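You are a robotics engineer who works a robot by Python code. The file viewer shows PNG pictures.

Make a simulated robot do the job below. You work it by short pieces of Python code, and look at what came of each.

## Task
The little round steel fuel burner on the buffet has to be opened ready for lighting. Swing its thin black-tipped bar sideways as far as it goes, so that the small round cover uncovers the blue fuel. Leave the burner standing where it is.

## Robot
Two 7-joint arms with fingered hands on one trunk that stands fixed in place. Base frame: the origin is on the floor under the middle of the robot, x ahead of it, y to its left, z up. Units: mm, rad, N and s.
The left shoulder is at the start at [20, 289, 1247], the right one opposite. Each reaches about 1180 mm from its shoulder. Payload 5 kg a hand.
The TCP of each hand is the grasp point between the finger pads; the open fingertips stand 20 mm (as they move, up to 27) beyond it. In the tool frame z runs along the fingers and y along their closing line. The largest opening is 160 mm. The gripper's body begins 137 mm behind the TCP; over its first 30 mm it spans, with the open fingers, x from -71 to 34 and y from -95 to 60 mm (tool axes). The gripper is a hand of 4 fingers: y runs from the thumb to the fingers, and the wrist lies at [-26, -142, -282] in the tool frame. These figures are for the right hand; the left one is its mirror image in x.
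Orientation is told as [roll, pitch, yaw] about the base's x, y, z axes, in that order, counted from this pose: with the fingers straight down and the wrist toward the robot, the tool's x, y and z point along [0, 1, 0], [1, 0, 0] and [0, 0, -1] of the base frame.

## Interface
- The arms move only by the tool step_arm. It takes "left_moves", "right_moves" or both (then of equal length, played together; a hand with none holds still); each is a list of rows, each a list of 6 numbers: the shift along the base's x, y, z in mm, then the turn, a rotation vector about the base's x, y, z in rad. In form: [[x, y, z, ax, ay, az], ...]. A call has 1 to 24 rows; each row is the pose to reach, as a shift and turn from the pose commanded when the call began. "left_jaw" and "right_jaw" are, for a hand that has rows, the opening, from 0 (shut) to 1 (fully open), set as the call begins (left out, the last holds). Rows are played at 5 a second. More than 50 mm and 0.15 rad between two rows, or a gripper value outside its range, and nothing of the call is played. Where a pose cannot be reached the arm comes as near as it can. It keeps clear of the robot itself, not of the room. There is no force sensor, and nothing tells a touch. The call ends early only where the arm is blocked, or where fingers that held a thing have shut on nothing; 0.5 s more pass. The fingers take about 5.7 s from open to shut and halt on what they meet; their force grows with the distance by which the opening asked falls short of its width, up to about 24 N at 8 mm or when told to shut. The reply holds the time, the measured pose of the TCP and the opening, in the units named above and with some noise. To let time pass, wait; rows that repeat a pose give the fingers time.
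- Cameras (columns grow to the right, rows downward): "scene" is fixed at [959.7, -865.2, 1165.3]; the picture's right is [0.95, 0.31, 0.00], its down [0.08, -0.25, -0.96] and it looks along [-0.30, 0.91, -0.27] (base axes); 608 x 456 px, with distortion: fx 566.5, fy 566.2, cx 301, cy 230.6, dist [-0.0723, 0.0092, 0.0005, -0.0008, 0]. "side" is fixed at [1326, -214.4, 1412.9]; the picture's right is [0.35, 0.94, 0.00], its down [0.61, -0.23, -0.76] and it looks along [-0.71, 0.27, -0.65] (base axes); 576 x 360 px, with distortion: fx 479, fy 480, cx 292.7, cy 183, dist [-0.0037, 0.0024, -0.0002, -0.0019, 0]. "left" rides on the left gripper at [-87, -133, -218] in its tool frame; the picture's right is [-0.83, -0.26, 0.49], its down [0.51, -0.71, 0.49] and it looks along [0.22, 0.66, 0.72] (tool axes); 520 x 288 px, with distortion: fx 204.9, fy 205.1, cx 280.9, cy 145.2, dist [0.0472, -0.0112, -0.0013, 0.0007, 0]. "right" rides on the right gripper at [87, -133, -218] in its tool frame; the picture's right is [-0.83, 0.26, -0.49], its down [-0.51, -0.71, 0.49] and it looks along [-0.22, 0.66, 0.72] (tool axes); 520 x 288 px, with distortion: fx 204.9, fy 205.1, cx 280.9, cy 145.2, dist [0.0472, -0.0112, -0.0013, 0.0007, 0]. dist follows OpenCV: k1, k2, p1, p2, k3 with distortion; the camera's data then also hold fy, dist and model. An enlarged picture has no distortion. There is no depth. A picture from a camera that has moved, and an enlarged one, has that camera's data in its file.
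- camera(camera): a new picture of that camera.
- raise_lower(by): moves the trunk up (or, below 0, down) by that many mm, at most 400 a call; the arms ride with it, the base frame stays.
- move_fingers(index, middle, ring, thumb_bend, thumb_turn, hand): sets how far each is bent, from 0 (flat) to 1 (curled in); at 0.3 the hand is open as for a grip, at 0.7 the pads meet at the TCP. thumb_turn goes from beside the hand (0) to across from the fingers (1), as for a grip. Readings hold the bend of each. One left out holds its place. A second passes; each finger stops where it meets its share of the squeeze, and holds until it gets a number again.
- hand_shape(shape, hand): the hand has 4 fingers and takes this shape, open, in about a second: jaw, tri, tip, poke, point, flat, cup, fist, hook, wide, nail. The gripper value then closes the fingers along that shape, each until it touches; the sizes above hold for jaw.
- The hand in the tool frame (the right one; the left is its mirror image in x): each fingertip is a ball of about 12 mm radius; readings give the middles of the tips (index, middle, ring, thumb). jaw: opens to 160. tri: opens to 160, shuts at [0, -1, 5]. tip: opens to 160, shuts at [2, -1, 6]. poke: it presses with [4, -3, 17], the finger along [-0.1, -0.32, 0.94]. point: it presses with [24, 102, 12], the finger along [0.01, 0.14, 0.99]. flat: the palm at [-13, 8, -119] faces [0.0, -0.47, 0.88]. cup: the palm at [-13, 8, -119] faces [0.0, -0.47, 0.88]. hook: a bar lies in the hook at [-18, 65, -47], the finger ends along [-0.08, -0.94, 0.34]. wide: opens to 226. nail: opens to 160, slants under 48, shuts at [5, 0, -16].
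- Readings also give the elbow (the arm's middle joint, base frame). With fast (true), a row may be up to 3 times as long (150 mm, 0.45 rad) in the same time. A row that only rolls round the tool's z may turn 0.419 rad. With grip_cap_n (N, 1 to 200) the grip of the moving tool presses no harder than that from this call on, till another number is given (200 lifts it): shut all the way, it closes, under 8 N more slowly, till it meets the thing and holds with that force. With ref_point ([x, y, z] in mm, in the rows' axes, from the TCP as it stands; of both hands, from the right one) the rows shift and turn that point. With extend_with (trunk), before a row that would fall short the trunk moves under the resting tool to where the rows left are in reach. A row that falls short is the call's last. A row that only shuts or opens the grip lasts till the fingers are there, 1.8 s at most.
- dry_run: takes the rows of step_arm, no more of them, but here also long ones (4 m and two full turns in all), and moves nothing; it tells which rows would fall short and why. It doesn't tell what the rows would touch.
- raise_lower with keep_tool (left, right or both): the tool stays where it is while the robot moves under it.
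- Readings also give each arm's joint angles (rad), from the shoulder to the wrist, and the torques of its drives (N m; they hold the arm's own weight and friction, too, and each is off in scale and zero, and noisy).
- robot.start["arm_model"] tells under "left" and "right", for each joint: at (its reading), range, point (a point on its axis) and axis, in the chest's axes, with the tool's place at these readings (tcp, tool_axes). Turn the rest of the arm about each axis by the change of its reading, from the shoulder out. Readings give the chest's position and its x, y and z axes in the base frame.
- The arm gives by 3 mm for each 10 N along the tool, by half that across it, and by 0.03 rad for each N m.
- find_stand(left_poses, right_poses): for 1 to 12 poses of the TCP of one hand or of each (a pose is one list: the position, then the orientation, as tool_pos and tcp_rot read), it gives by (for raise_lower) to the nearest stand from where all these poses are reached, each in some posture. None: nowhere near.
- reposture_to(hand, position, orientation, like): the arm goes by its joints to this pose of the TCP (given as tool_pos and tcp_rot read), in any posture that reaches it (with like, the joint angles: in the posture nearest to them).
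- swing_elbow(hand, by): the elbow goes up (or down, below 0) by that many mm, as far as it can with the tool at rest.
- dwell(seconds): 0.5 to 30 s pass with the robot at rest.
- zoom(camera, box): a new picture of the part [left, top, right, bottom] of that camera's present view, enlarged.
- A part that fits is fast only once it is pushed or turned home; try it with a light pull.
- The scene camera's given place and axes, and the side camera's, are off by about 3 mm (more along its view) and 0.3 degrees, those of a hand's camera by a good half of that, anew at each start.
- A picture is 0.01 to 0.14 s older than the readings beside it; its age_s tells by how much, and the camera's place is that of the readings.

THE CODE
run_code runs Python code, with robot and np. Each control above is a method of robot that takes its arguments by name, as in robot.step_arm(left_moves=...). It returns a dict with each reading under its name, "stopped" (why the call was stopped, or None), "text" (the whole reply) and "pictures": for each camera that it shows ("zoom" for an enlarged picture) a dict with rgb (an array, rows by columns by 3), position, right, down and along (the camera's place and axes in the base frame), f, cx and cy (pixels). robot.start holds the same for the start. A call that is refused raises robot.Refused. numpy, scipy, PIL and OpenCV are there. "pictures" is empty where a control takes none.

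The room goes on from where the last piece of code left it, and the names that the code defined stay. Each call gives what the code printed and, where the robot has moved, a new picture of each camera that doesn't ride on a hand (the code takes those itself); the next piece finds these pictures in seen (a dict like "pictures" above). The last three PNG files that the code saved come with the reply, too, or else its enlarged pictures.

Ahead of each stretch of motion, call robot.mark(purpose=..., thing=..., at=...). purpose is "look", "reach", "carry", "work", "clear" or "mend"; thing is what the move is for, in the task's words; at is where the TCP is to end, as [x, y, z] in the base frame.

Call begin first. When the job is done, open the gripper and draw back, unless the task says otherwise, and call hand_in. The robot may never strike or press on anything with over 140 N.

Request:
begin()

```text
The code runs in /workdir/runs/start0.
time: 0.0
left_tool_pos: [712.5, 145.1, 1025.6]
left_tcp_rot: [0.003, 0.003, 0.002]
left_opening: 159.6
left_shape: jaw
left_bend: [0.3, 0.3, 0.3, 0.3, 0.97]
left_fingertips: [[-11.4, 90.9, 5.5], [18.4, 92.1, 5.7], [47.6, 92.7, -0.4], [-0.6, -94.0, 2.5]]
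left_joint angles: [2.616, -0.248, 0.07, 1.902, 0.546, -0.058, -0.29]
left_joint torques: [30.35, 11.39, -1.47, -16.51, 0.36, 2.88, 0.25]
left_elbow: [266.0, 174.3, 1606.7]
right_tool_pos: [700.3, -471.9, 929.3]
right_tcp_rot: [0.002, 0.001, -0.001]
right_opening: 159.4
right_shape: jaw
right_bend: [0.3, 0.3, 0.3, 0.3, 0.97]
right_fingertips: [[10.6, 91.3, 5.3], [-18.7, 91.5, 5.7], [-48.2, 92.6, -1.0], [0.0, -93.2, 3.0]]
right_joint angles: [2.48, 0.443, -0.131, 1.864, -0.258, 0.065, -0.204]
right_joint torques: [41.23, -18.13, 2.19, -9.22, 0.45, 3.75, -0.13]
right_elbow: [293.8, -483.3, 1543.8]
trunk travel left (down, up): [-249.0, 441.0]
chest position: [9.6, -4.3, 1245.7]
chest axes: [[1.0, 0.0002, -0.0075], [-0.0002, 1.0, 0.0024], [0.0075, -0.0024, 1.0]]
at 0 s; pictures: scene, side
```

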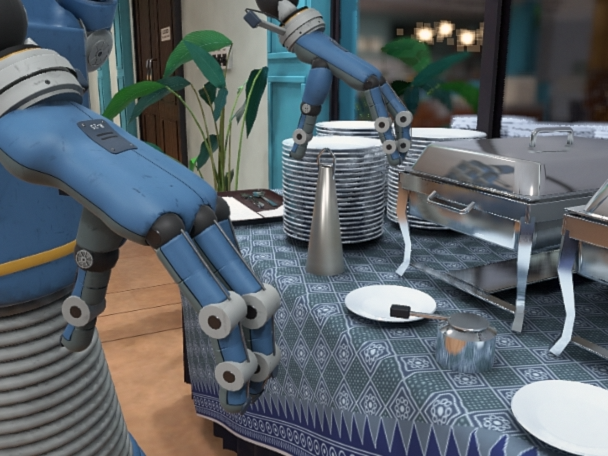

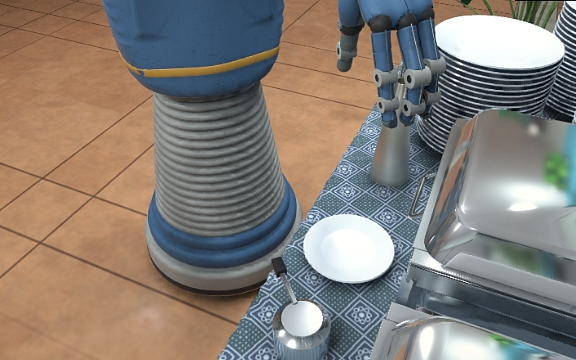

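```python
from PIL import Image
import cv2
print(robot.start.keys())
z1=robot.zoom(camera="scene",box=[380,280,510,385])
z2=robot.zoom(camera="side",box=[250,245,370,360])
for z in (z1,z2):
    p=z['pictures']['zoom']; print({k:v for k,v in p.items() if k!='rgb'}, p['rgb'].shape)
print(robot.start['arm_model'])
```

```text
dict_keys(['stopped', 'text', 'time', 'left_tool_pos', 'left_tcp_rot', 'left_opening', 'left_shape', 'left_bend', 'left_fingertips', 'left_joint angles', 'left_joint torques', 'left_elbow', 'right_tool_pos', 'right_tcp_rot', 'right_opening', 'right_shape', 'right_bend', 'right_fingertips', 'right_joint angles', 'right_joint torques', 'right_elbow', 'trunk travel left (down, up)', 'chest position', 'chest axes', 'pictures', 'arm_model'])
{'position': array([ 959.7, -865.2, 1165.3]), 'right': array([0.9493, 0.3143, 0.    ]), 'down': array([ 0.0839, -0.2534, -0.9637]), 'along': array([-0.3029,  0.9149, -0.2669]), 'f': 2397.3, 'cx': -313.0, 'cy': -209.6, 'age_s': 0.019} (454, 608, 3)
{'position': array([1326. , -214.4, 1412.9]), 'right': array([0.3489, 0.9371, 0.    ]), 'down': array([ 0.6068, -0.2259, -0.7621]), 'along': array([-0.7142,  0.2659, -0.6475]), 'f': 1493.0, 'cx': 233.5, 'cy': -192.9, 'age_s': 0.016} (358, 576, 3)
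{'left': {'at': [2.6166, -0.24714, 0.07016, 1.90223, 0.54646, -0.05777, -0.29025], 'range': [[-1.15192, 2.96706], [-0.40143, 2.56563], [-2.56563, 2.56563], [0.03491, 2.51327], [-2.86234, 2.86234], [-2.00713, 2.00713], [-3.00197, 3.00197]], 'point': [[10.6, 211.3, 0.5], [10.6, 292.1, 0.3], [75.0, 259.6, 113.4], [254.9, 181.3, 359.8], [366.8, 174.3, 282.0], [550.9, 178.1, 70.1], [584.6, 177.9, 26.6]], 'axis': [[0.0, -1.0, 0.0024], [-0.8691, 0.0012, 0.4947], [-0.4797, 0.2425, -0.8433], [0.1816, 0.9677, 0.175], [-0.6556, -0.0134, 0.755], [0.2257, -0.9576, 0.179], [-0.6129, 0.0032, 0.7902]], 'slides': [False, False, False, False, False, False, False], 'tcp': [697.2, 150.6, -209.8], 'tool_axes': [[0.0005, 1.0, -0.0037], [0.9999, -0.0004, 0.014], [0.0139, -0.0037, -0.9999]]}, 'right': {'at': [2.48046, 0.44384, -0.1302, 1.86401, -0.25866, 0.06388, -0.20368], 'range': [[-1.15192, 2.96706], [-0.40143, 2.56563], [-2.56563, 2.56563], [0.03491, 2.51327], [-2.86234, 2.86234], [-2.00713, 2.00713], [-3.00197, 3.00197]], 'point': [[10.6, -205.2, 1.5], [10.6, -286.0, 1.7], [84.3, -343.4, 98.1], [282.3, -481.4, 300.4], [382.3, -495.5, 208.5], [540.1, -492.7, -23.6], [573.9, -492.9, -67.0]], 'axis': [[0.0, -1.0, 0.0024], [0.7939, -0.0015, -0.608], [0.5491, -0.4276, 0.718], [0.362, 0.8961, 0.2568], [0.5623, 0.0098, -0.8269], [-0.1599, -0.9798, -0.1203], [0.613, -0.003, -0.7901]], 'slides': [False, False, False, False, False, False, False], 'tcp': [686.5, -467.4, -303.6], 'tool_axes': [[0.0001, 1.0, -0.0037], [0.9999, 0.0, 0.0141], [0.0141, -0.0037, -0.9999]]}}
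at 0 s; pictures: 002_zoom.png, 003_zoom.png
```

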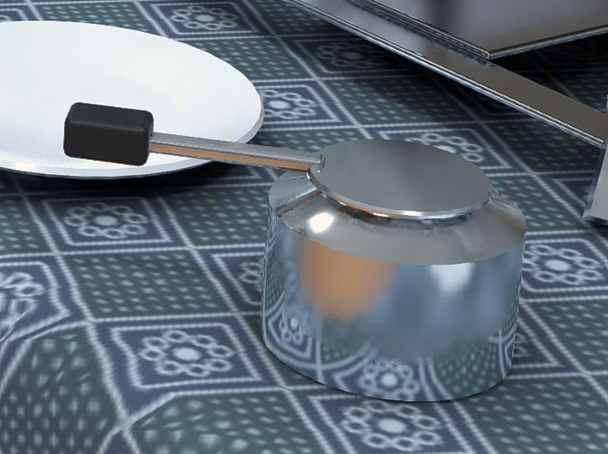

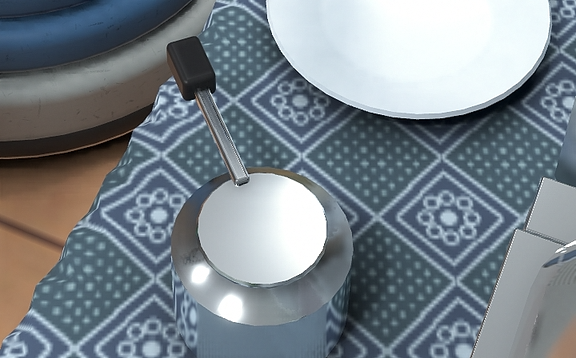

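```python
Z1=z1['pictures']['zoom'];Z2=z2['pictures']['zoom']
def ray(p,u,v):
    d=p['right']*(u-p['cx'])/p['f']+p['down']*(v-p['cy'])/p.get('fy',p['f'])+p['along']
    return np.array(p['position']),d/np.linalg.norm(d)
def tri(*rs):
    A=np.zeros((3,3));b=np.zeros(3)
    for o,d in rs:
        M=np.eye(3)-np.outer(d,d);A+=M;b+=M@o
    x=np.linalg.solve(A,b)
    return x,[round(float(np.linalg.norm(np.cross(x-o,d))),1) for o,d in rs]
print('cover',tri(ray(Z1,400,177),ray(Z2,262,227)))
print('tip',tri(ray(Z1,108,133),ray(Z2,191,67)))
print('root',tri(ray(Z1,320,160),ray(Z2,242,180)))
z3=robot.zoom(camera="scene",box=[425,300,505,360])
z4=robot.zoom(camera="side",box=[262,282,342,342])
z5=robot.zoom(camera="scene",box=[385,290,455,342])
for z in (z3,z4,z5):
    p=z['pictures']['zoom']; print({k:v for k,v in p.items() if k!='rgb'}, p['rgb'].shape)
```

```text
cover (array([953.6561066 , -61.62292945, 814.71574888]), [0.3, 0.3])
tip (array([853.06387396, -61.56817019, 816.87267963]), [0.3, 0.3])
root (array([926.92308506, -61.51283408, 816.89918067]), [0.2, 0.2])
{'position': array([ 959.7, -865.2, 1165.3]), 'right': array([0.9493, 0.3143, 0.    ]), 'down': array([ 0.0839, -0.2534, -0.9637]), 'along': array([-0.3029,  0.9149, -0.2669]), 'f': 4186.1, 'cx': -921.1, 'cy': -515.3, 'age_s': 0.019} (454, 608, 3)
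{'position': array([1326. , -214.4, 1412.9]), 'right': array([0.3489, 0.9371, 0.    ]), 'down': array([ 0.6068, -0.2259, -0.7621]), 'along': array([-0.7142,  0.2659, -0.6475]), 'f': 2862.0, 'cx': 231.7, 'cy': -590.4, 'age_s': 0.016} (358, 576, 3)
{'position': array([ 959.7, -865.2, 1165.3]), 'right': array([0.9493, 0.3143, 0.    ]), 'down': array([ 0.0839, -0.2534, -0.9637]), 'along': array([-0.3029,  0.9149, -0.2669]), 'f': 4839.9, 'cx': -719.6, 'cy': -507.1, 'age_s': 0.019} (454, 608, 3)
at 0 s; pictures: 004_zoom.png, 005_zoom.png, 006_zoom.png
```

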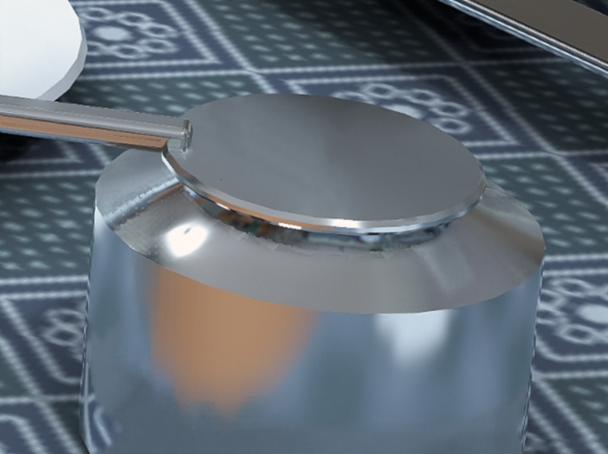

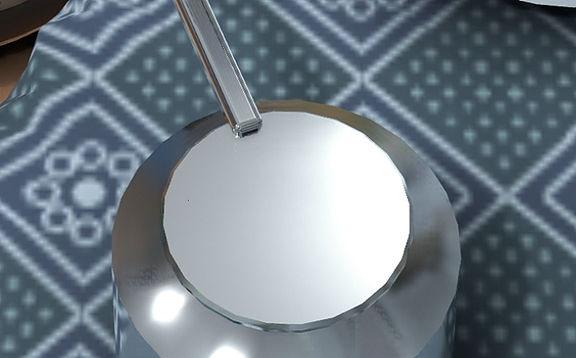

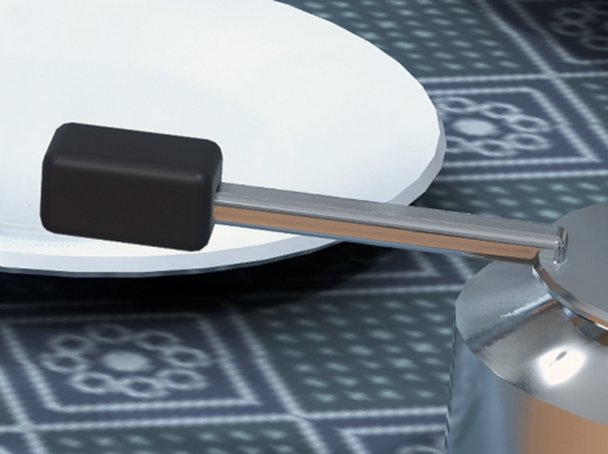

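```python
Z3=z3['pictures']['zoom'];Z4=z4['pictures']['zoom'];Z5=z5['pictures']['zoom']
def save(p,name,s=2):
    im=Image.fromarray(p['rgb']); im.resize((im.width*s,im.height*s),Image.LANCZOS).save(name)
l=robot.camera(camera='left')['pictures']['left']; r=robot.camera(camera='right')['pictures']['right']
save(l,'l.png');save(r,'r.png')
save(robot.start['pictures']['scene'],'s.png')
print({k:v for k,v in l.items() if k!='rgb'});print({k:v for k,v in r.items() if k!='rgb'})
```

```text
{'position': array([ 580.7,   58.9, 1244. ]), 'right': array([-0.2588, -0.8341, -0.4871]), 'down': array([-0.7097,  0.5063, -0.4899]), 'along': array([ 0.6552,  0.2188, -0.723 ]), 'f': 204.9, 'cx': 280.9, 'cy': 145.2, 'fy': 205.1, 'dist': array([ 0.0472, -0.0112, -0.0013,  0.0007,  0.    ]), 'model': 'radial', 'age_s': 0.018}
{'position': array([ 568.2, -385.9, 1148.7]), 'right': array([ 0.2582, -0.8355,  0.485 ]), 'down': array([-0.7094, -0.5048, -0.4919]), 'along': array([ 0.6558, -0.2172, -0.7231]), 'f': 204.9, 'cx': 280.9, 'cy': 145.2, 'fy': 205.1, 'dist': array([ 0.0472, -0.0112, -0.0013,  0.0007,  0.    ]), 'model': 'radial', 'age_s': 0.041}
at 0 s; pictures: l.png, r.png, s.png
```

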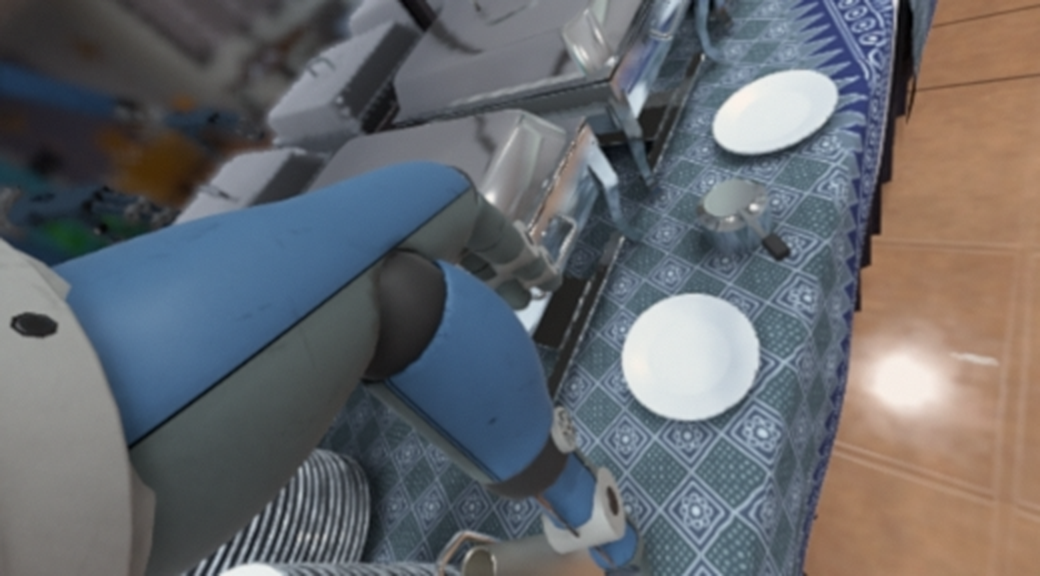

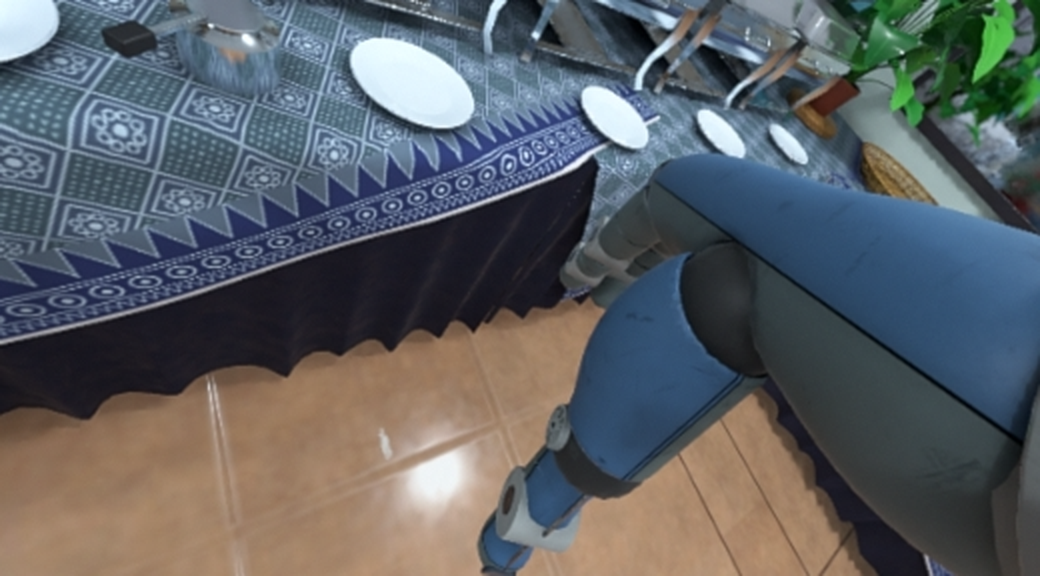

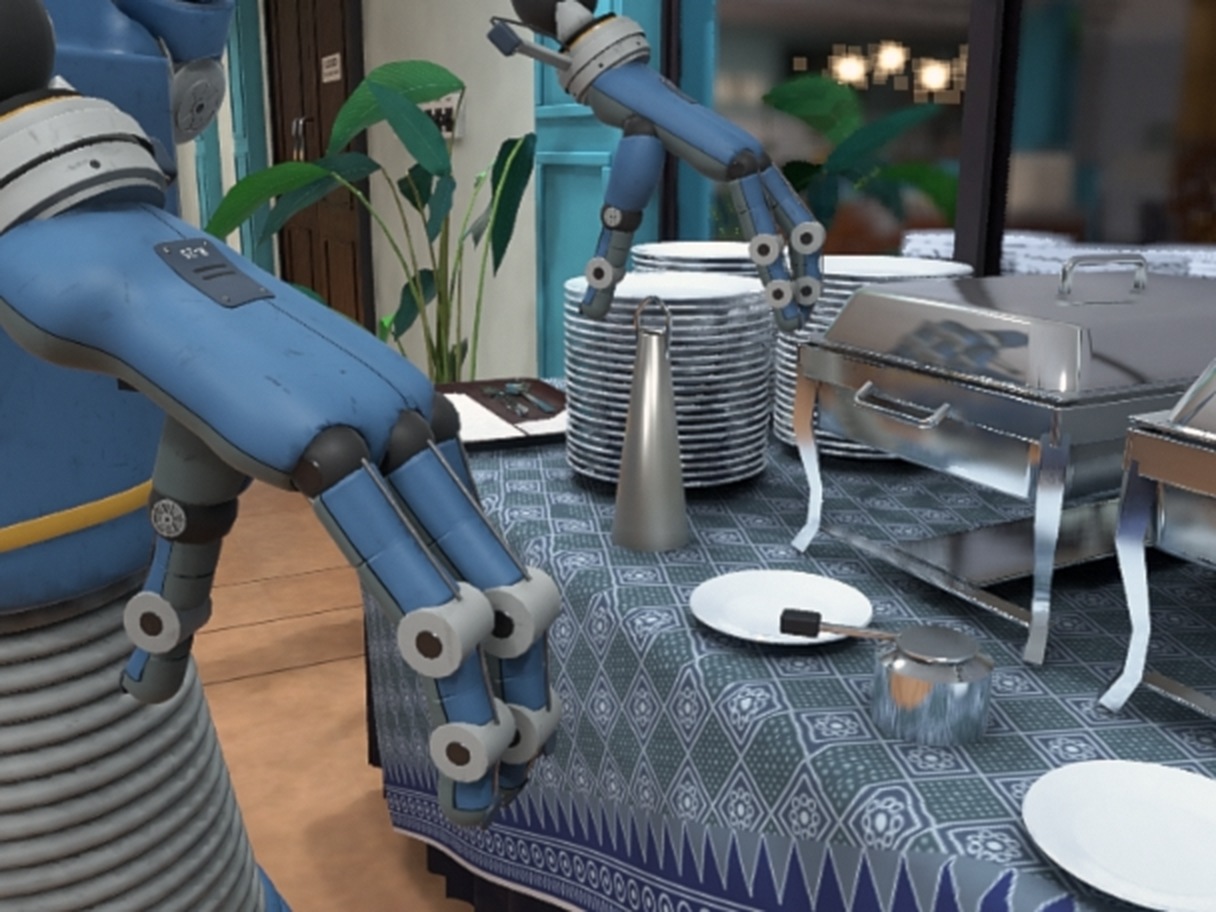

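```python
zl=robot.zoom(camera='left',box=[330,82,416,134])['pictures']['zoom']
zr=robot.zoom(camera='right',box=[45,0,150,58])['pictures']['zoom']
save(zl,'l.png');save(zr,'r.png');save(robot.start['pictures']['side'],'s.png')
print({k:v for k,v in zl.items() if k!='rgb'});print({k:v for k,v in zr.items() if k!='rgb'})
```

```text
{'position': array([ 580.7,   58.9, 1244. ]), 'right': array([-0.2588, -0.8341, -0.4871]), 'down': array([-0.7097,  0.5063, -0.4899]), 'along': array([ 0.6552,  0.2188, -0.723 ]), 'f': 1143.7, 'cx': -245.7, 'cy': 349.5, 'age_s': 0.018}
{'position': array([ 568.2, -385.9, 1148.7]), 'right': array([ 0.2582, -0.8355,  0.485 ]), 'down': array([-0.7094, -0.5048, -0.4919]), 'along': array([ 0.6558, -0.2172, -0.7231]), 'f': 1038.0, 'cx': 1154.3, 'cy': 709.8, 'age_s': 0.041}
at 0 s; pictures: l.png, r.png, s.png
```

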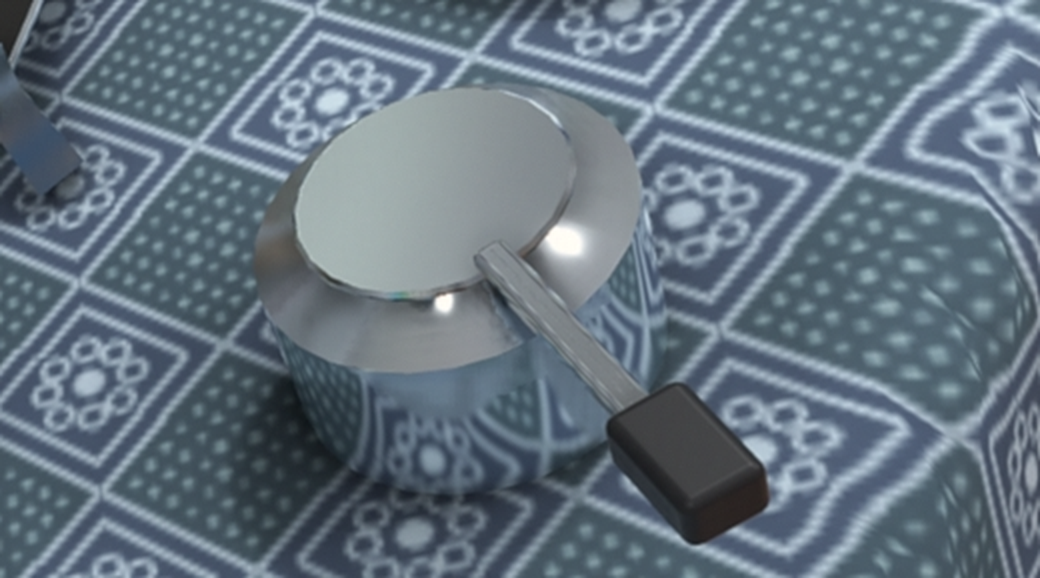

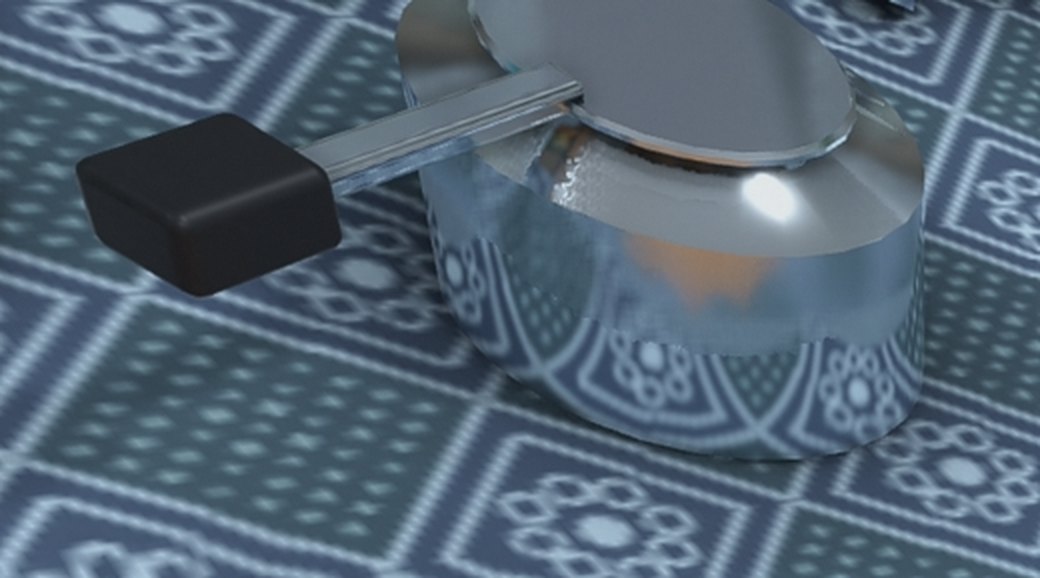

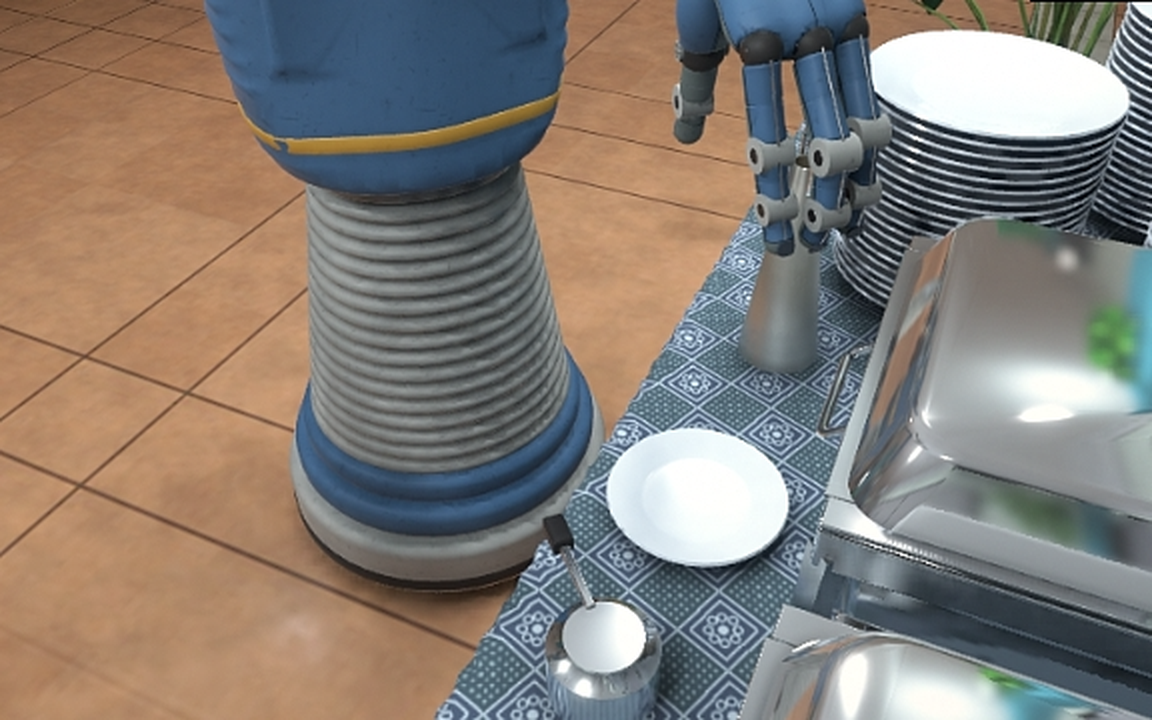

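```python
S=robot.start['pictures']['scene'];D=robot.start['pictures']['side']
def rayd(p,u,v):
    if 'dist' in p:
        K=np.array([[p['f'],0,p['cx']],[0,p['fy'],p['cy']],[0,0,1]])
        x,y=cv2.undistortPoints(np.array([[[u,v]]],float),K,np.array(p['dist']))[0,0]
    else:
        x,y=(u-p['cx'])/p['f'],(v-p['cy'])/p['f']
    d=p['right']*x+p['down']*y+p['along']
    return np.array(p['position']),d/np.linalg.norm(d)
def proj(p,X):
    X=np.atleast_2d(np.array(X,float))-p['position']
    c=np.stack([X@p['right'],X@p['down'],X@p['along']],1)
    K=np.array([[p['f'],0,p['cx']],[0,p.get('fy',p['f']),p['cy']],[0,0,1]])
    return cv2.projectPoints(c,np.zeros(3),np.zeros(3),K,np.array(p.get('dist',np.zeros(5))))[0][:,0]
def onz(p,u,v,z):
    o,d=rayd(p,u,v);return o+d*(z-o[2])/d[2]
np.set_printoptions(precision=1,suppress=True)
print('cover',tri(rayd(Z3,324,159),rayd(Z4,287,218),rayd(zl,433/2,190/2)))
print('root top',tri(rayd(Z3,188,124),rayd(Z4,248,123),rayd(zl,486/2,248/2),rayd(zr,567/2,73/2)))
print('tip top',tri(rayd(Z5,133,147),rayd(Z2,193,59),rayd(zl,686/2,443/2),rayd(zr,203/2,163/2)))
for n,(u,v) in dict(a=(80,160),b=(228,112),c=(325,172),d=(182,219)).items(): print(n,onz(zr,u/2,v/2,824))
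for u,v in [(164,215),(411,218),(280,111),(290,325)]: print('cov',onz(Z4,u,v,814.7))
def circ(c,r,z,n=72):
    t=np.linspace(0,2*np.pi,n);return np.stack([c[0]+r*np.cos(t),c[1]+r*np.sin(t),np.full(n,z)],1)
def overlay(p,curves,name,s=2):
    im=cv2.resize(p['rgb'],None,fx=s,fy=s,interpolation=cv2.INTER_CUBIC)
    for c in curves:
        q=(proj(p,c)+.5)*s-.5
        cv2.polylines(im,[np.round(q).astype(np.int32)],False,(255,0,0),1)
    Image.fromarray(im).save(name)
C=np.array([953.7,-61.6])
cs=[circ(C,32,814.7),circ(C,45,802),circ(C,45,752)]
overlay(Z1,cs,'a.png');overlay(Z2,cs,'b.png');overlay(zr,cs,'c.png')
```

```text
cover (array([954.5, -62.6, 815.5]), [0.7, 0.7, 0.7])
root top (array([928.5, -61.6, 820.6]), [2.2, 0.9, 0.4, 3.0])
tip top (array([854.5, -61.4, 826.3]), [2.4, 1.5, 1.2, 3.2])
a [846.1 -47.2 824. ]
b [872.9 -47.2 824. ]
c [872.7 -63.5 824. ]
d [846.4 -62.9 824. ]
cov [943.1 -89.4 814.7]
cov [964.8 -33.6 814.7]
cov [924.7 -52.1 814.7]
cov [981.7 -71.6 814.7]
at 0 s; pictures: a.png, b.png, c.png
```

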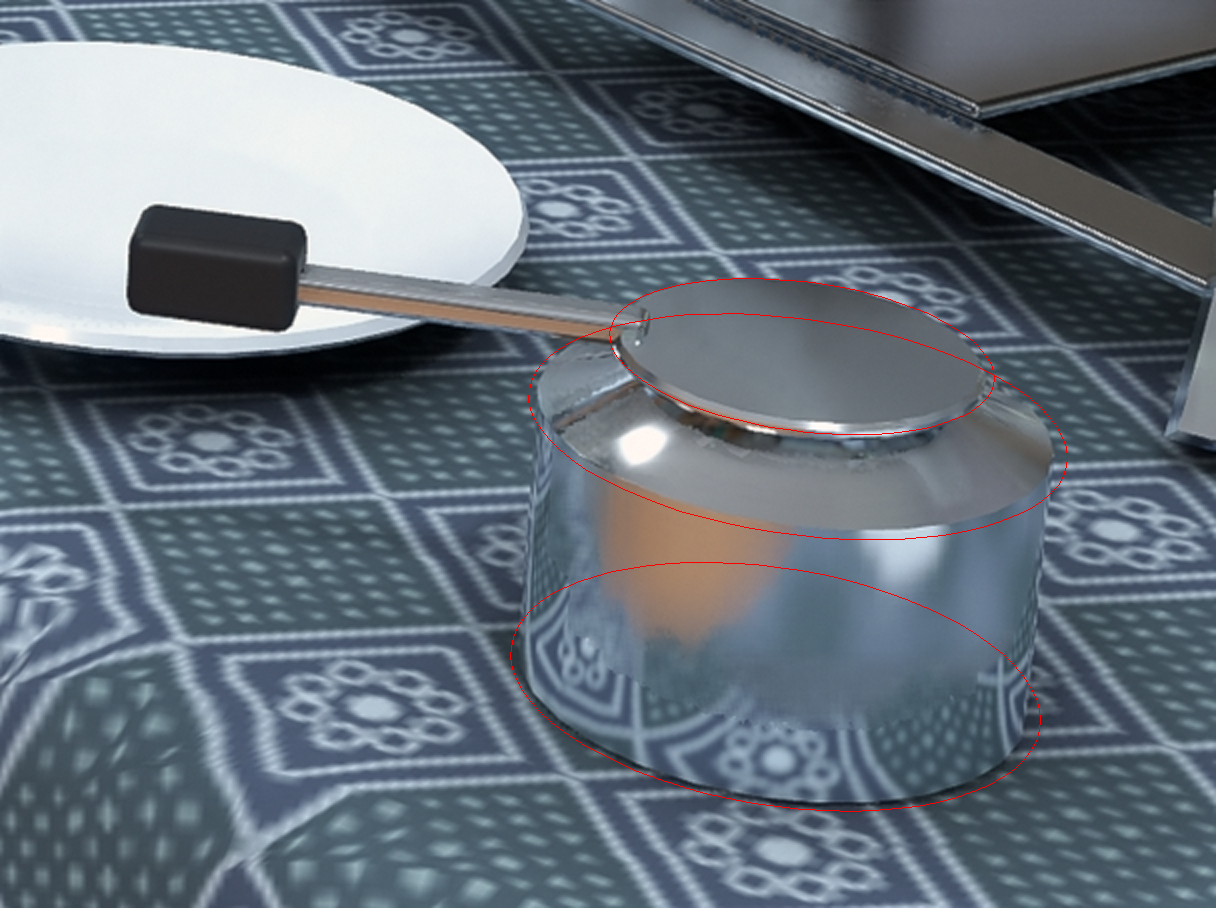

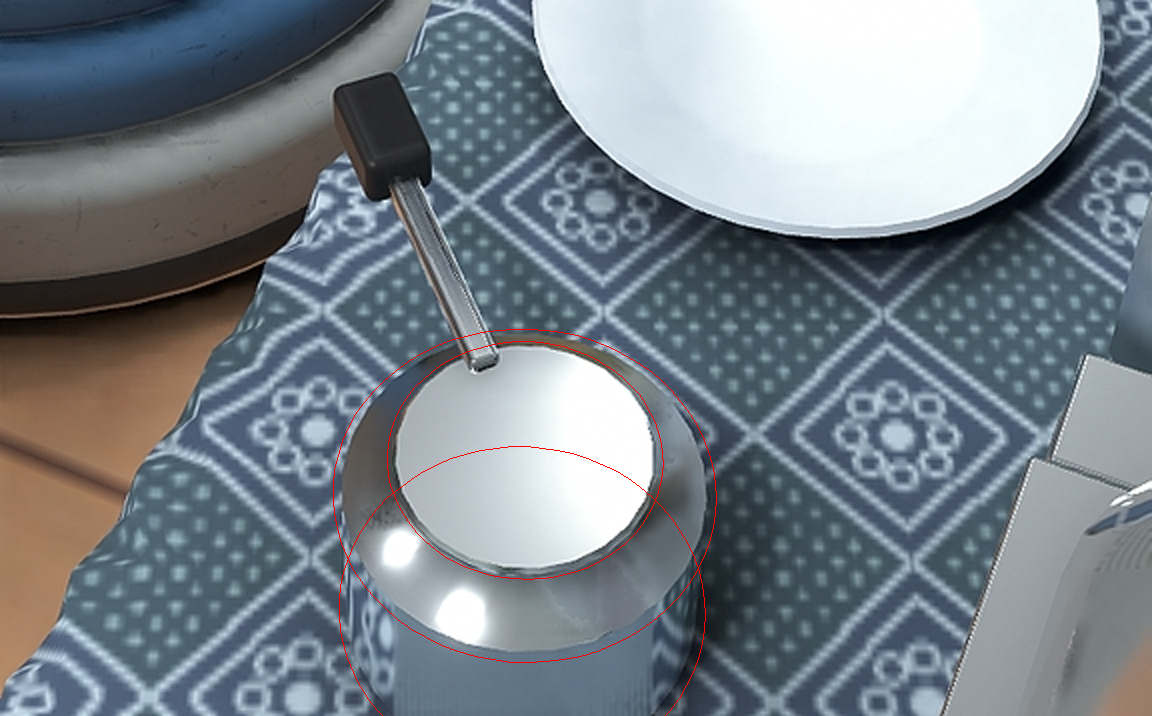

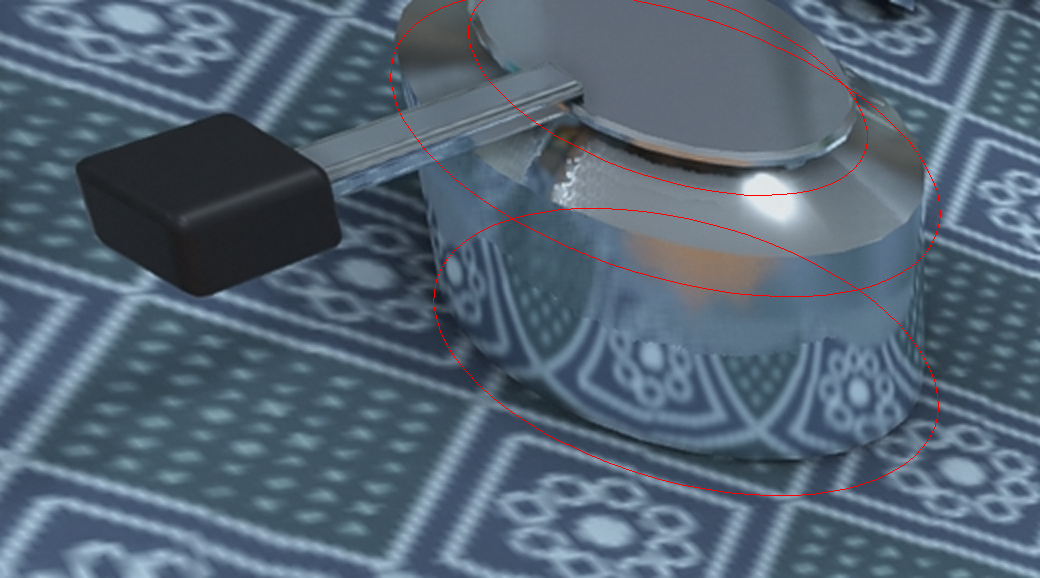

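```python
def T(a,b): return tri(rayd(S,a[0]/2,a[1]/2),rayd(D,b[0]/2,b[1]/2))
print('plate1',T((781,605),(698,496)))
print('cone top',T((653,331),(803,161)), 'cone loop',T((653,297),(803,126)))
print('dish1 near corner',T((1058,408),(828,499)))
print('dish1 far corner',T((800,343),(915,237)))
print('dish2 corner',T((1133,418),(785,606)))
print('dish1 handle',T((920,425),(823,430)),T((858,397),(850,352)))
for n,(u,v) in dict(leg1=(1033,662),leg1far=(800,550),leg2=(1110,708),cone=(651,540)).items(): print(n,onz(S,u/2,v/2,753))
for n,(u,v) in dict(pl2l=(1022,810),pl2top=(1115,760),pl2b=(1150,895),pl1l=(690,600),pl1r=(873,610),pl1f=(790,642)).items(): print(n,onz(S,u/2,v/2,768))
for n,(u,v) in dict(e1=(440,712),e2=(540,560),e3=(750,215)).items(): print(n,onz(D,u/2,v/2,750))
# top-down mosaics at table height
def ortho(p,z,x0=600,x1=1300,y0=-400,y1=450):
    xs=np.arange(x1,x0,-1.);ys=np.arange(y1,y0,-1.)
    X,Y=np.meshgrid(xs,ys,indexing='ij')
    P=np.stack([X.ravel(),Y.ravel(),np.full(X.size,z)],1)
    q=proj(p,P).reshape(X.shape+(2,)).astype(np.float32)
    im=cv2.remap(p['rgb'],q[...,0],q[...,1],cv2.INTER_LINEAR)
    for x in range(x0,x1,100): cv2.line(im,(0,x1-x),(y1-y0,x1-x),(255,255,0),1);cv2.putText(im,str(x),(2,x1-x-2),0,.4,(255,0,0))
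    for y in range(y0,y1,100): cv2.line(im,(y1-y,0),(y1-y,x1-x0),(255,255,0),1);cv2.putText(im,str(y),(y1-y+2,12),0,.4,(255,0,0))
    return im
Image.fromarray(ortho(l,755)).save('a.png');Image.fromarray(ortho(S,755)).save('b.png');Image.fromarray(ortho(r,755)).save('c.png')
```

```text
plate1 (array([816.6,  83.1, 768. ]), [1.4, 1.4])
cone top (array([644.8, 255.2, 982.2]), [0.9, 0.9]) cone loop (array([ 646. ,  248.5, 1018.6]), [0.5, 0.5])
dish1 near corner (array([1023.4,   53.1,  978.5]), [8.1, 8.1])
dish1 far corner (array([791.3, 277.5, 977.6]), [3.2, 3.2])
dish2 corner (array([1075.9,   -7. ,  982.7]), [1.0, 1.0])
dish1 handle (array([924. , 116.4, 935.9]), [0.8, 0.8]) (array([864.2, 174.9, 944.6]), [0.5, 0.5])
leg1 [1033.    63.1  753. ]
leg1far [803.4 277.9 753. ]
leg2 [1088.    -5.6  753. ]
cone [643.7 259.2 753. ]
pl2l [1016.7 -198.8  768. ]
pl2top [1079.5 -116.4  768. ]
pl2b [1084.4 -268.1  768. ]
pl1l [734.1  71.6 768. ]
pl1r [895.8  99.3 768. ]
pl1f [835.9   8.6 768. ]
e1 [ 931.9 -183.8  750. ]
e2 [823.1 -68.9 750. ]
e3 [384. 367. 750.]
at 0 s; pictures: a.png, b.png, c.png
```

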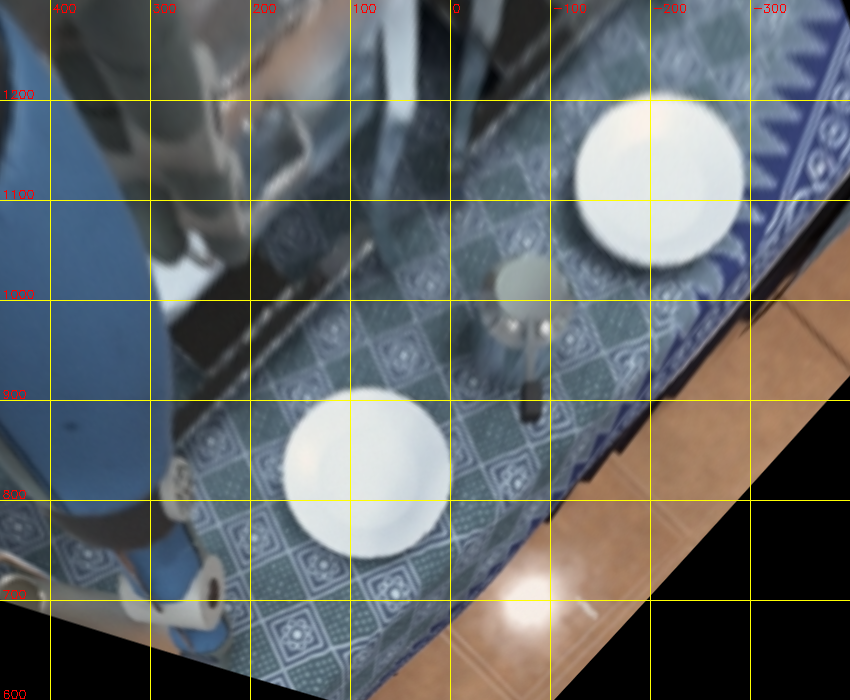

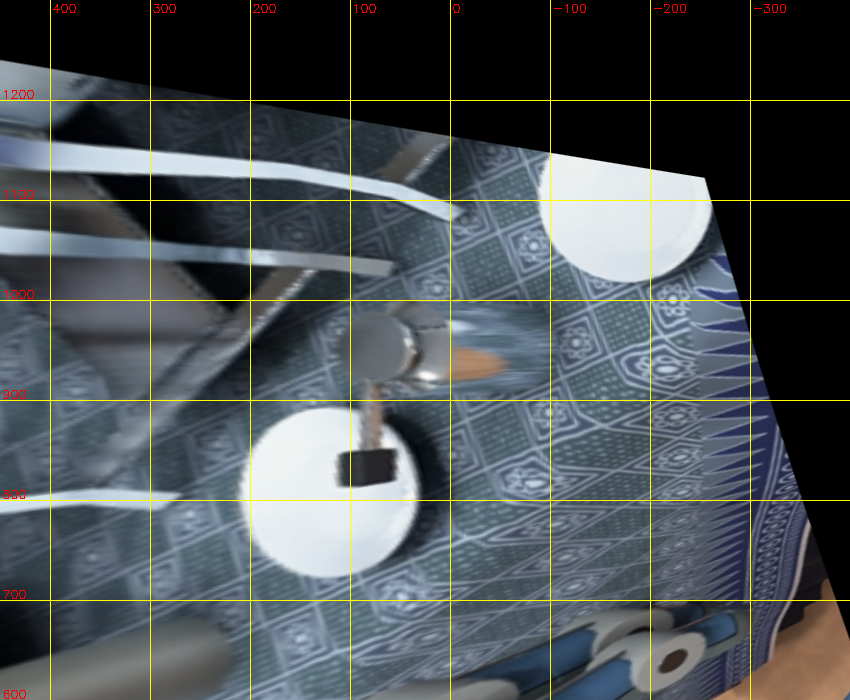

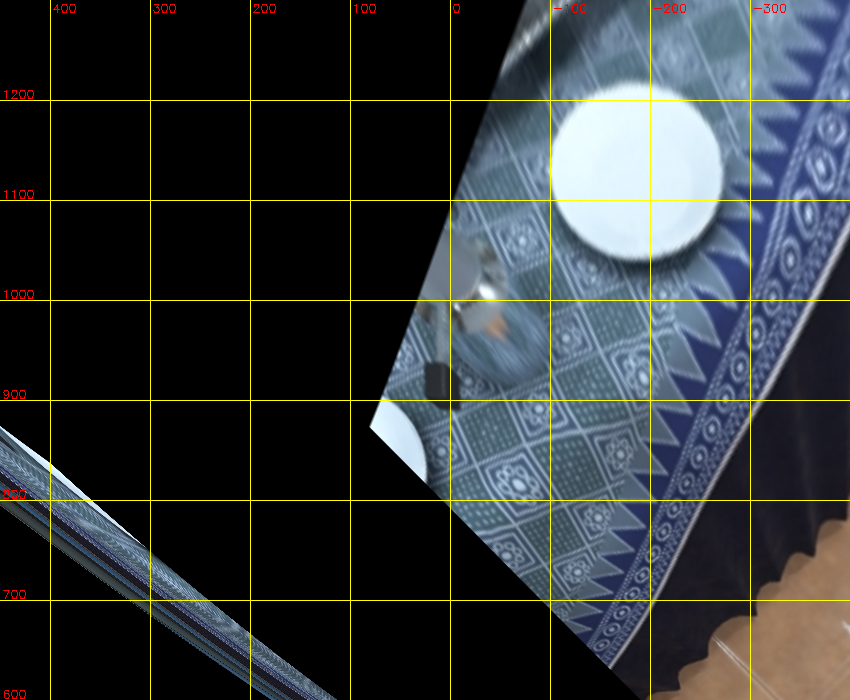

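```python
from scipy.spatial.transform import Rotation as Rot
R0=np.array([[0,1,0],[1,0,0],[0,0,-1.]]).T
def Rof(rpy): return Rot.from_euler('xyz',rpy).as_matrix()@R0
cmd={'right':[np.array(robot.start['right_tool_pos'],float),Rof([0,0,0])],'left':[np.array(robot.start['left_tool_pos'],float),Rof([0,0,0])]}
def rows_for(hand,poses):
    p0,Ra=cmd[hand]
    return [list(map(float,np.r_[np.array(p)-p0,Rot.from_matrix(R@Ra.T).as_rotvec()])) for p,R in poses]
for rpy in ([0,0,0.8],[0,0,1.0],[0.2,-0.1,1.0],[-0.2,-0.1,1.0]):
    Rg=Rof(rpy); print(rpy,'z',np.round(Rg[:,2],2).tolist())
    poses=[([832,-58,870],Rg),([832,-58,824],Rg),([840,-120,824],Rg),([885,-155,824],Rg),([925,-155,824],Rg),([950,-135,824],Rg)]
    print(robot.dry_run(right_moves=rows_for('right',poses))['text'])
```

```text
[0, 0, 0.8] z [0.0, 0.0, -1.0]
every row is in reach
right fingertips at the last pose, as now bent (base frame): [[1005.0, -61.0, 821.0], [1027.0, -81.0, 820.0], [1048.0, -101.0, 826.0], [884.0, -201.0, 823.0]]
[0, 0, 1.0] z [0.0, 0.0, -1.0]
right hand would fall short: row 6 (row 6: the arm is stretched; short by 28.0 mm and 0.0 rad; no clear posture reaches the last pose from here; it does with the tool turned by [0.105, -0.506, 0.0] rad about the base axes; with extend_with the robot looks for a place from which the rows are in reach)
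right fingertips at the last pose, as now bent (base frame): [[989.0, -52.0, 821.0], [1015.0, -67.0, 820.0], [1040.0, -82.0, 826.0], [899.0, -212.0, 823.0]]
[0.2, -0.1, 1.0] z [-0.11, 0.19, -0.98]
right hand would fall short: row 5, 6 (row 5: the arm is stretched; short by 35.0 mm and 0.0 rad; no clear posture reaches the last pose from here; it does with the tool turned by [-0.279, -0.436, -0.052] rad about the base axes; with extend_with the robot looks for a place from which the rows are in reach)
right fingertips at the last pose, as now bent (base frame): [[988.0, -51.0, 832.0], [1014.0, -66.0, 826.0], [1039.0, -81.0, 826.0], [899.0, -211.0, 814.0]]
[-0.2, -0.1, 1.0] z [0.22, -0.03, -0.98]
every row is in reach
right fingertips at the last pose, as now bent (base frame): [[990.0, -52.0, 828.0], [1015.0, -68.0, 833.0], [1038.0, -82.0, 845.0], [900.0, -212.0, 814.0]]
at 0 s; pictures: scene, side
```

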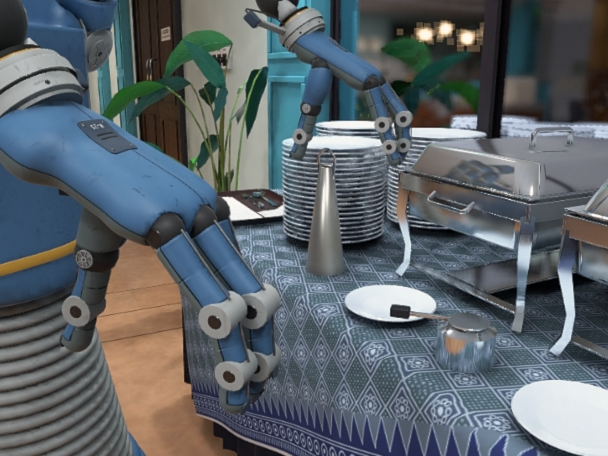

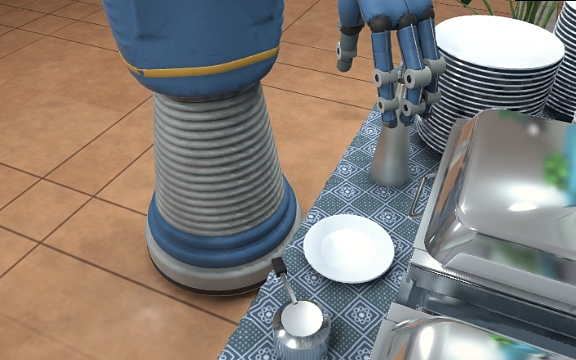

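```python
robot.mark(purpose="reach",thing="black-tipped bar of the fuel burner",at=[838,-61,824])
res=robot.hand_shape(shape='tip',hand='right')
print(res['text'])
```

```text
time: 0.9
left_tool_pos: [712.2, 145.0, 1026.4]
left_tcp_rot: [0.003, 0.003, 0.002]
left_opening: 159.6
left_shape: jaw
left_bend: [0.3, 0.3, 0.3, 0.3, 0.97]
left_fingertips: [[-11.4, 90.9, 5.5], [18.4, 92.1, 5.7], [47.6, 92.7, -0.4], [-0.6, -94.0, 2.5]]
left_joint angles: [2.618, -0.25, 0.07, 1.902, 0.548, -0.061, -0.29]
left_joint torques: [30.58, 12.6, -2.28, -17.35, 0.39, 2.89, 0.28]
left_elbow: [269.3, 174.9, 1602.4]
right_tool_pos: [699.9, -472.2, 929.7]
right_tcp_rot: [0.002, 0.001, -0.003]
right_opening: 160.0
right_shape: tip
right_bend: [0.3, 0.9, 0.94, 0.3, 0.97]
right_fingertips: [[0.4, 92.2, 3.9], [-16.0, -5.6, -67.1], [-44.9, -11.3, -84.3], [0.0, -93.2, 3.0]]
right_joint angles: [2.48, 0.443, -0.131, 1.862, -0.258, 0.063, -0.202]
right_joint torques: [39.91, -16.5, 2.17, -8.97, 0.3, 3.54, -0.11]
right_elbow: [293.8, -483.3, 1543.8]
trunk travel left (down, up): [-249.0, 441.0]
chest position: [9.2, -4.0, 1245.7]
chest axes: [[1.0, 0.0, -0.0073], [0.0, 1.0, 0.0024], [0.0073, -0.0024, 1.0]]
at 1 s; pictures: scene, side
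```

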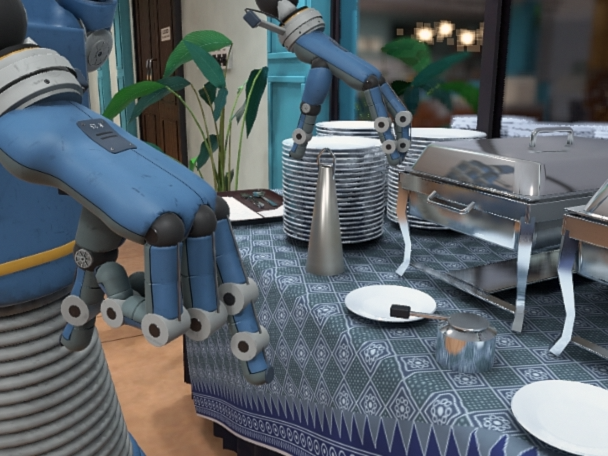

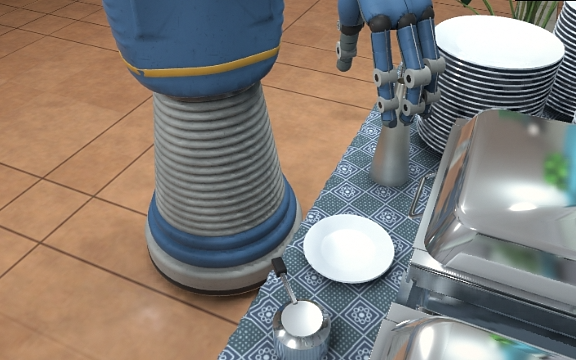

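```python
from scipy.spatial.transform import Slerp
def play(hand,poses,jaw=None,**kw):
    a={hand+'_moves':rows_for(hand,poses)}
    if jaw is not None:a[hand+'_jaw']=jaw
    res=robot.step_arm(**a,**kw)
    cmd[hand]=[np.array(poses[-1][0],float),poses[-1][1]]
    print('stopped',res['stopped'],'pos',res[hand+'_tool_pos'],'rot',res[hand+'_tcp_rot'],'open',res[hand+'_opening'])
    print('tips',tips(res,hand).tolist())
    return res
def tips(res,hand):
    return np.round(np.array(res[hand+'_tool_pos'])+np.array(res[hand+'_fingertips'])@Rof(res[hand+'_tcp_rot']).T,1)
def ease(n):
    t=np.arange(1,n+1)/n;return t*t*(3-2*t)
Rg=Rof([-0.2,0,1.0])
p0,Ra=cmd['right'];p1=np.array([835,-62,858.])
sl=Slerp([0,1],Rot.from_matrix([Ra,Rg]))
pc=np.array([815,-120,925.])
poses=[((1-s)**2*p0+2*s*(1-s)*pc+s*s*p1,sl(s).as_matrix()) for s in ease(20)]
print(np.max(np.linalg.norm(np.diff([p for p,_ in poses],axis=0),axis=1)))
res=play('right',poses,jaw=44/160)
def look(hand=True):
    a=robot.zoom(camera="scene",box=[350,255,530,390])['pictures']['zoom']
    b=robot.zoom(camera="side",box=[190,215,400,360])['pictures']['zoom']
    c=robot.zoom(camera='left',box=[315,70,455,150])['pictures']['zoom']
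    return a,b,c
a,b,c=look()
rc=robot.camera(camera='right')['pictures']['right']
tp=tips(res,'right')
def ball(p,c,r=12):
    t=np.linspace(0,2*np.pi,40);d=c-p['position'];d/=np.linalg.norm(d);u=np.cross(d,[0,0,1.]);u/=np.linalg.norm(u);v=np.cross(d,u)
    return c+r*(np.outer(np.cos(t),u)+np.outer(np.sin(t),v))
def boxtop(z): return np.array([[840,-69.5,z],[867,-69.5,z],[867,-53.5,z],[840,-53.5,z],[840,-69.5,z]])
for p,n in ((a,'a.png'),(b,'b.png'),(rc,'c.png')): overlay(p,[ball(p,tp[0]),ball(p,tp[3]),boxtop(825),circ(C,30,815)],n)
```

```text
38.65425672538906
stopped None pos [833.4, -59.6, 858.8] rot [-0.194, 0.0, 0.996] open 43.6
tips [[852.2, -32.5, 852.1], [831.3, -65.4, 933.5], [850.2, -83.9, 952.2], [815.1, -89.7, 855.2]]
at 6 s; pictures: scene, side, a.png, b.png, c.png
```

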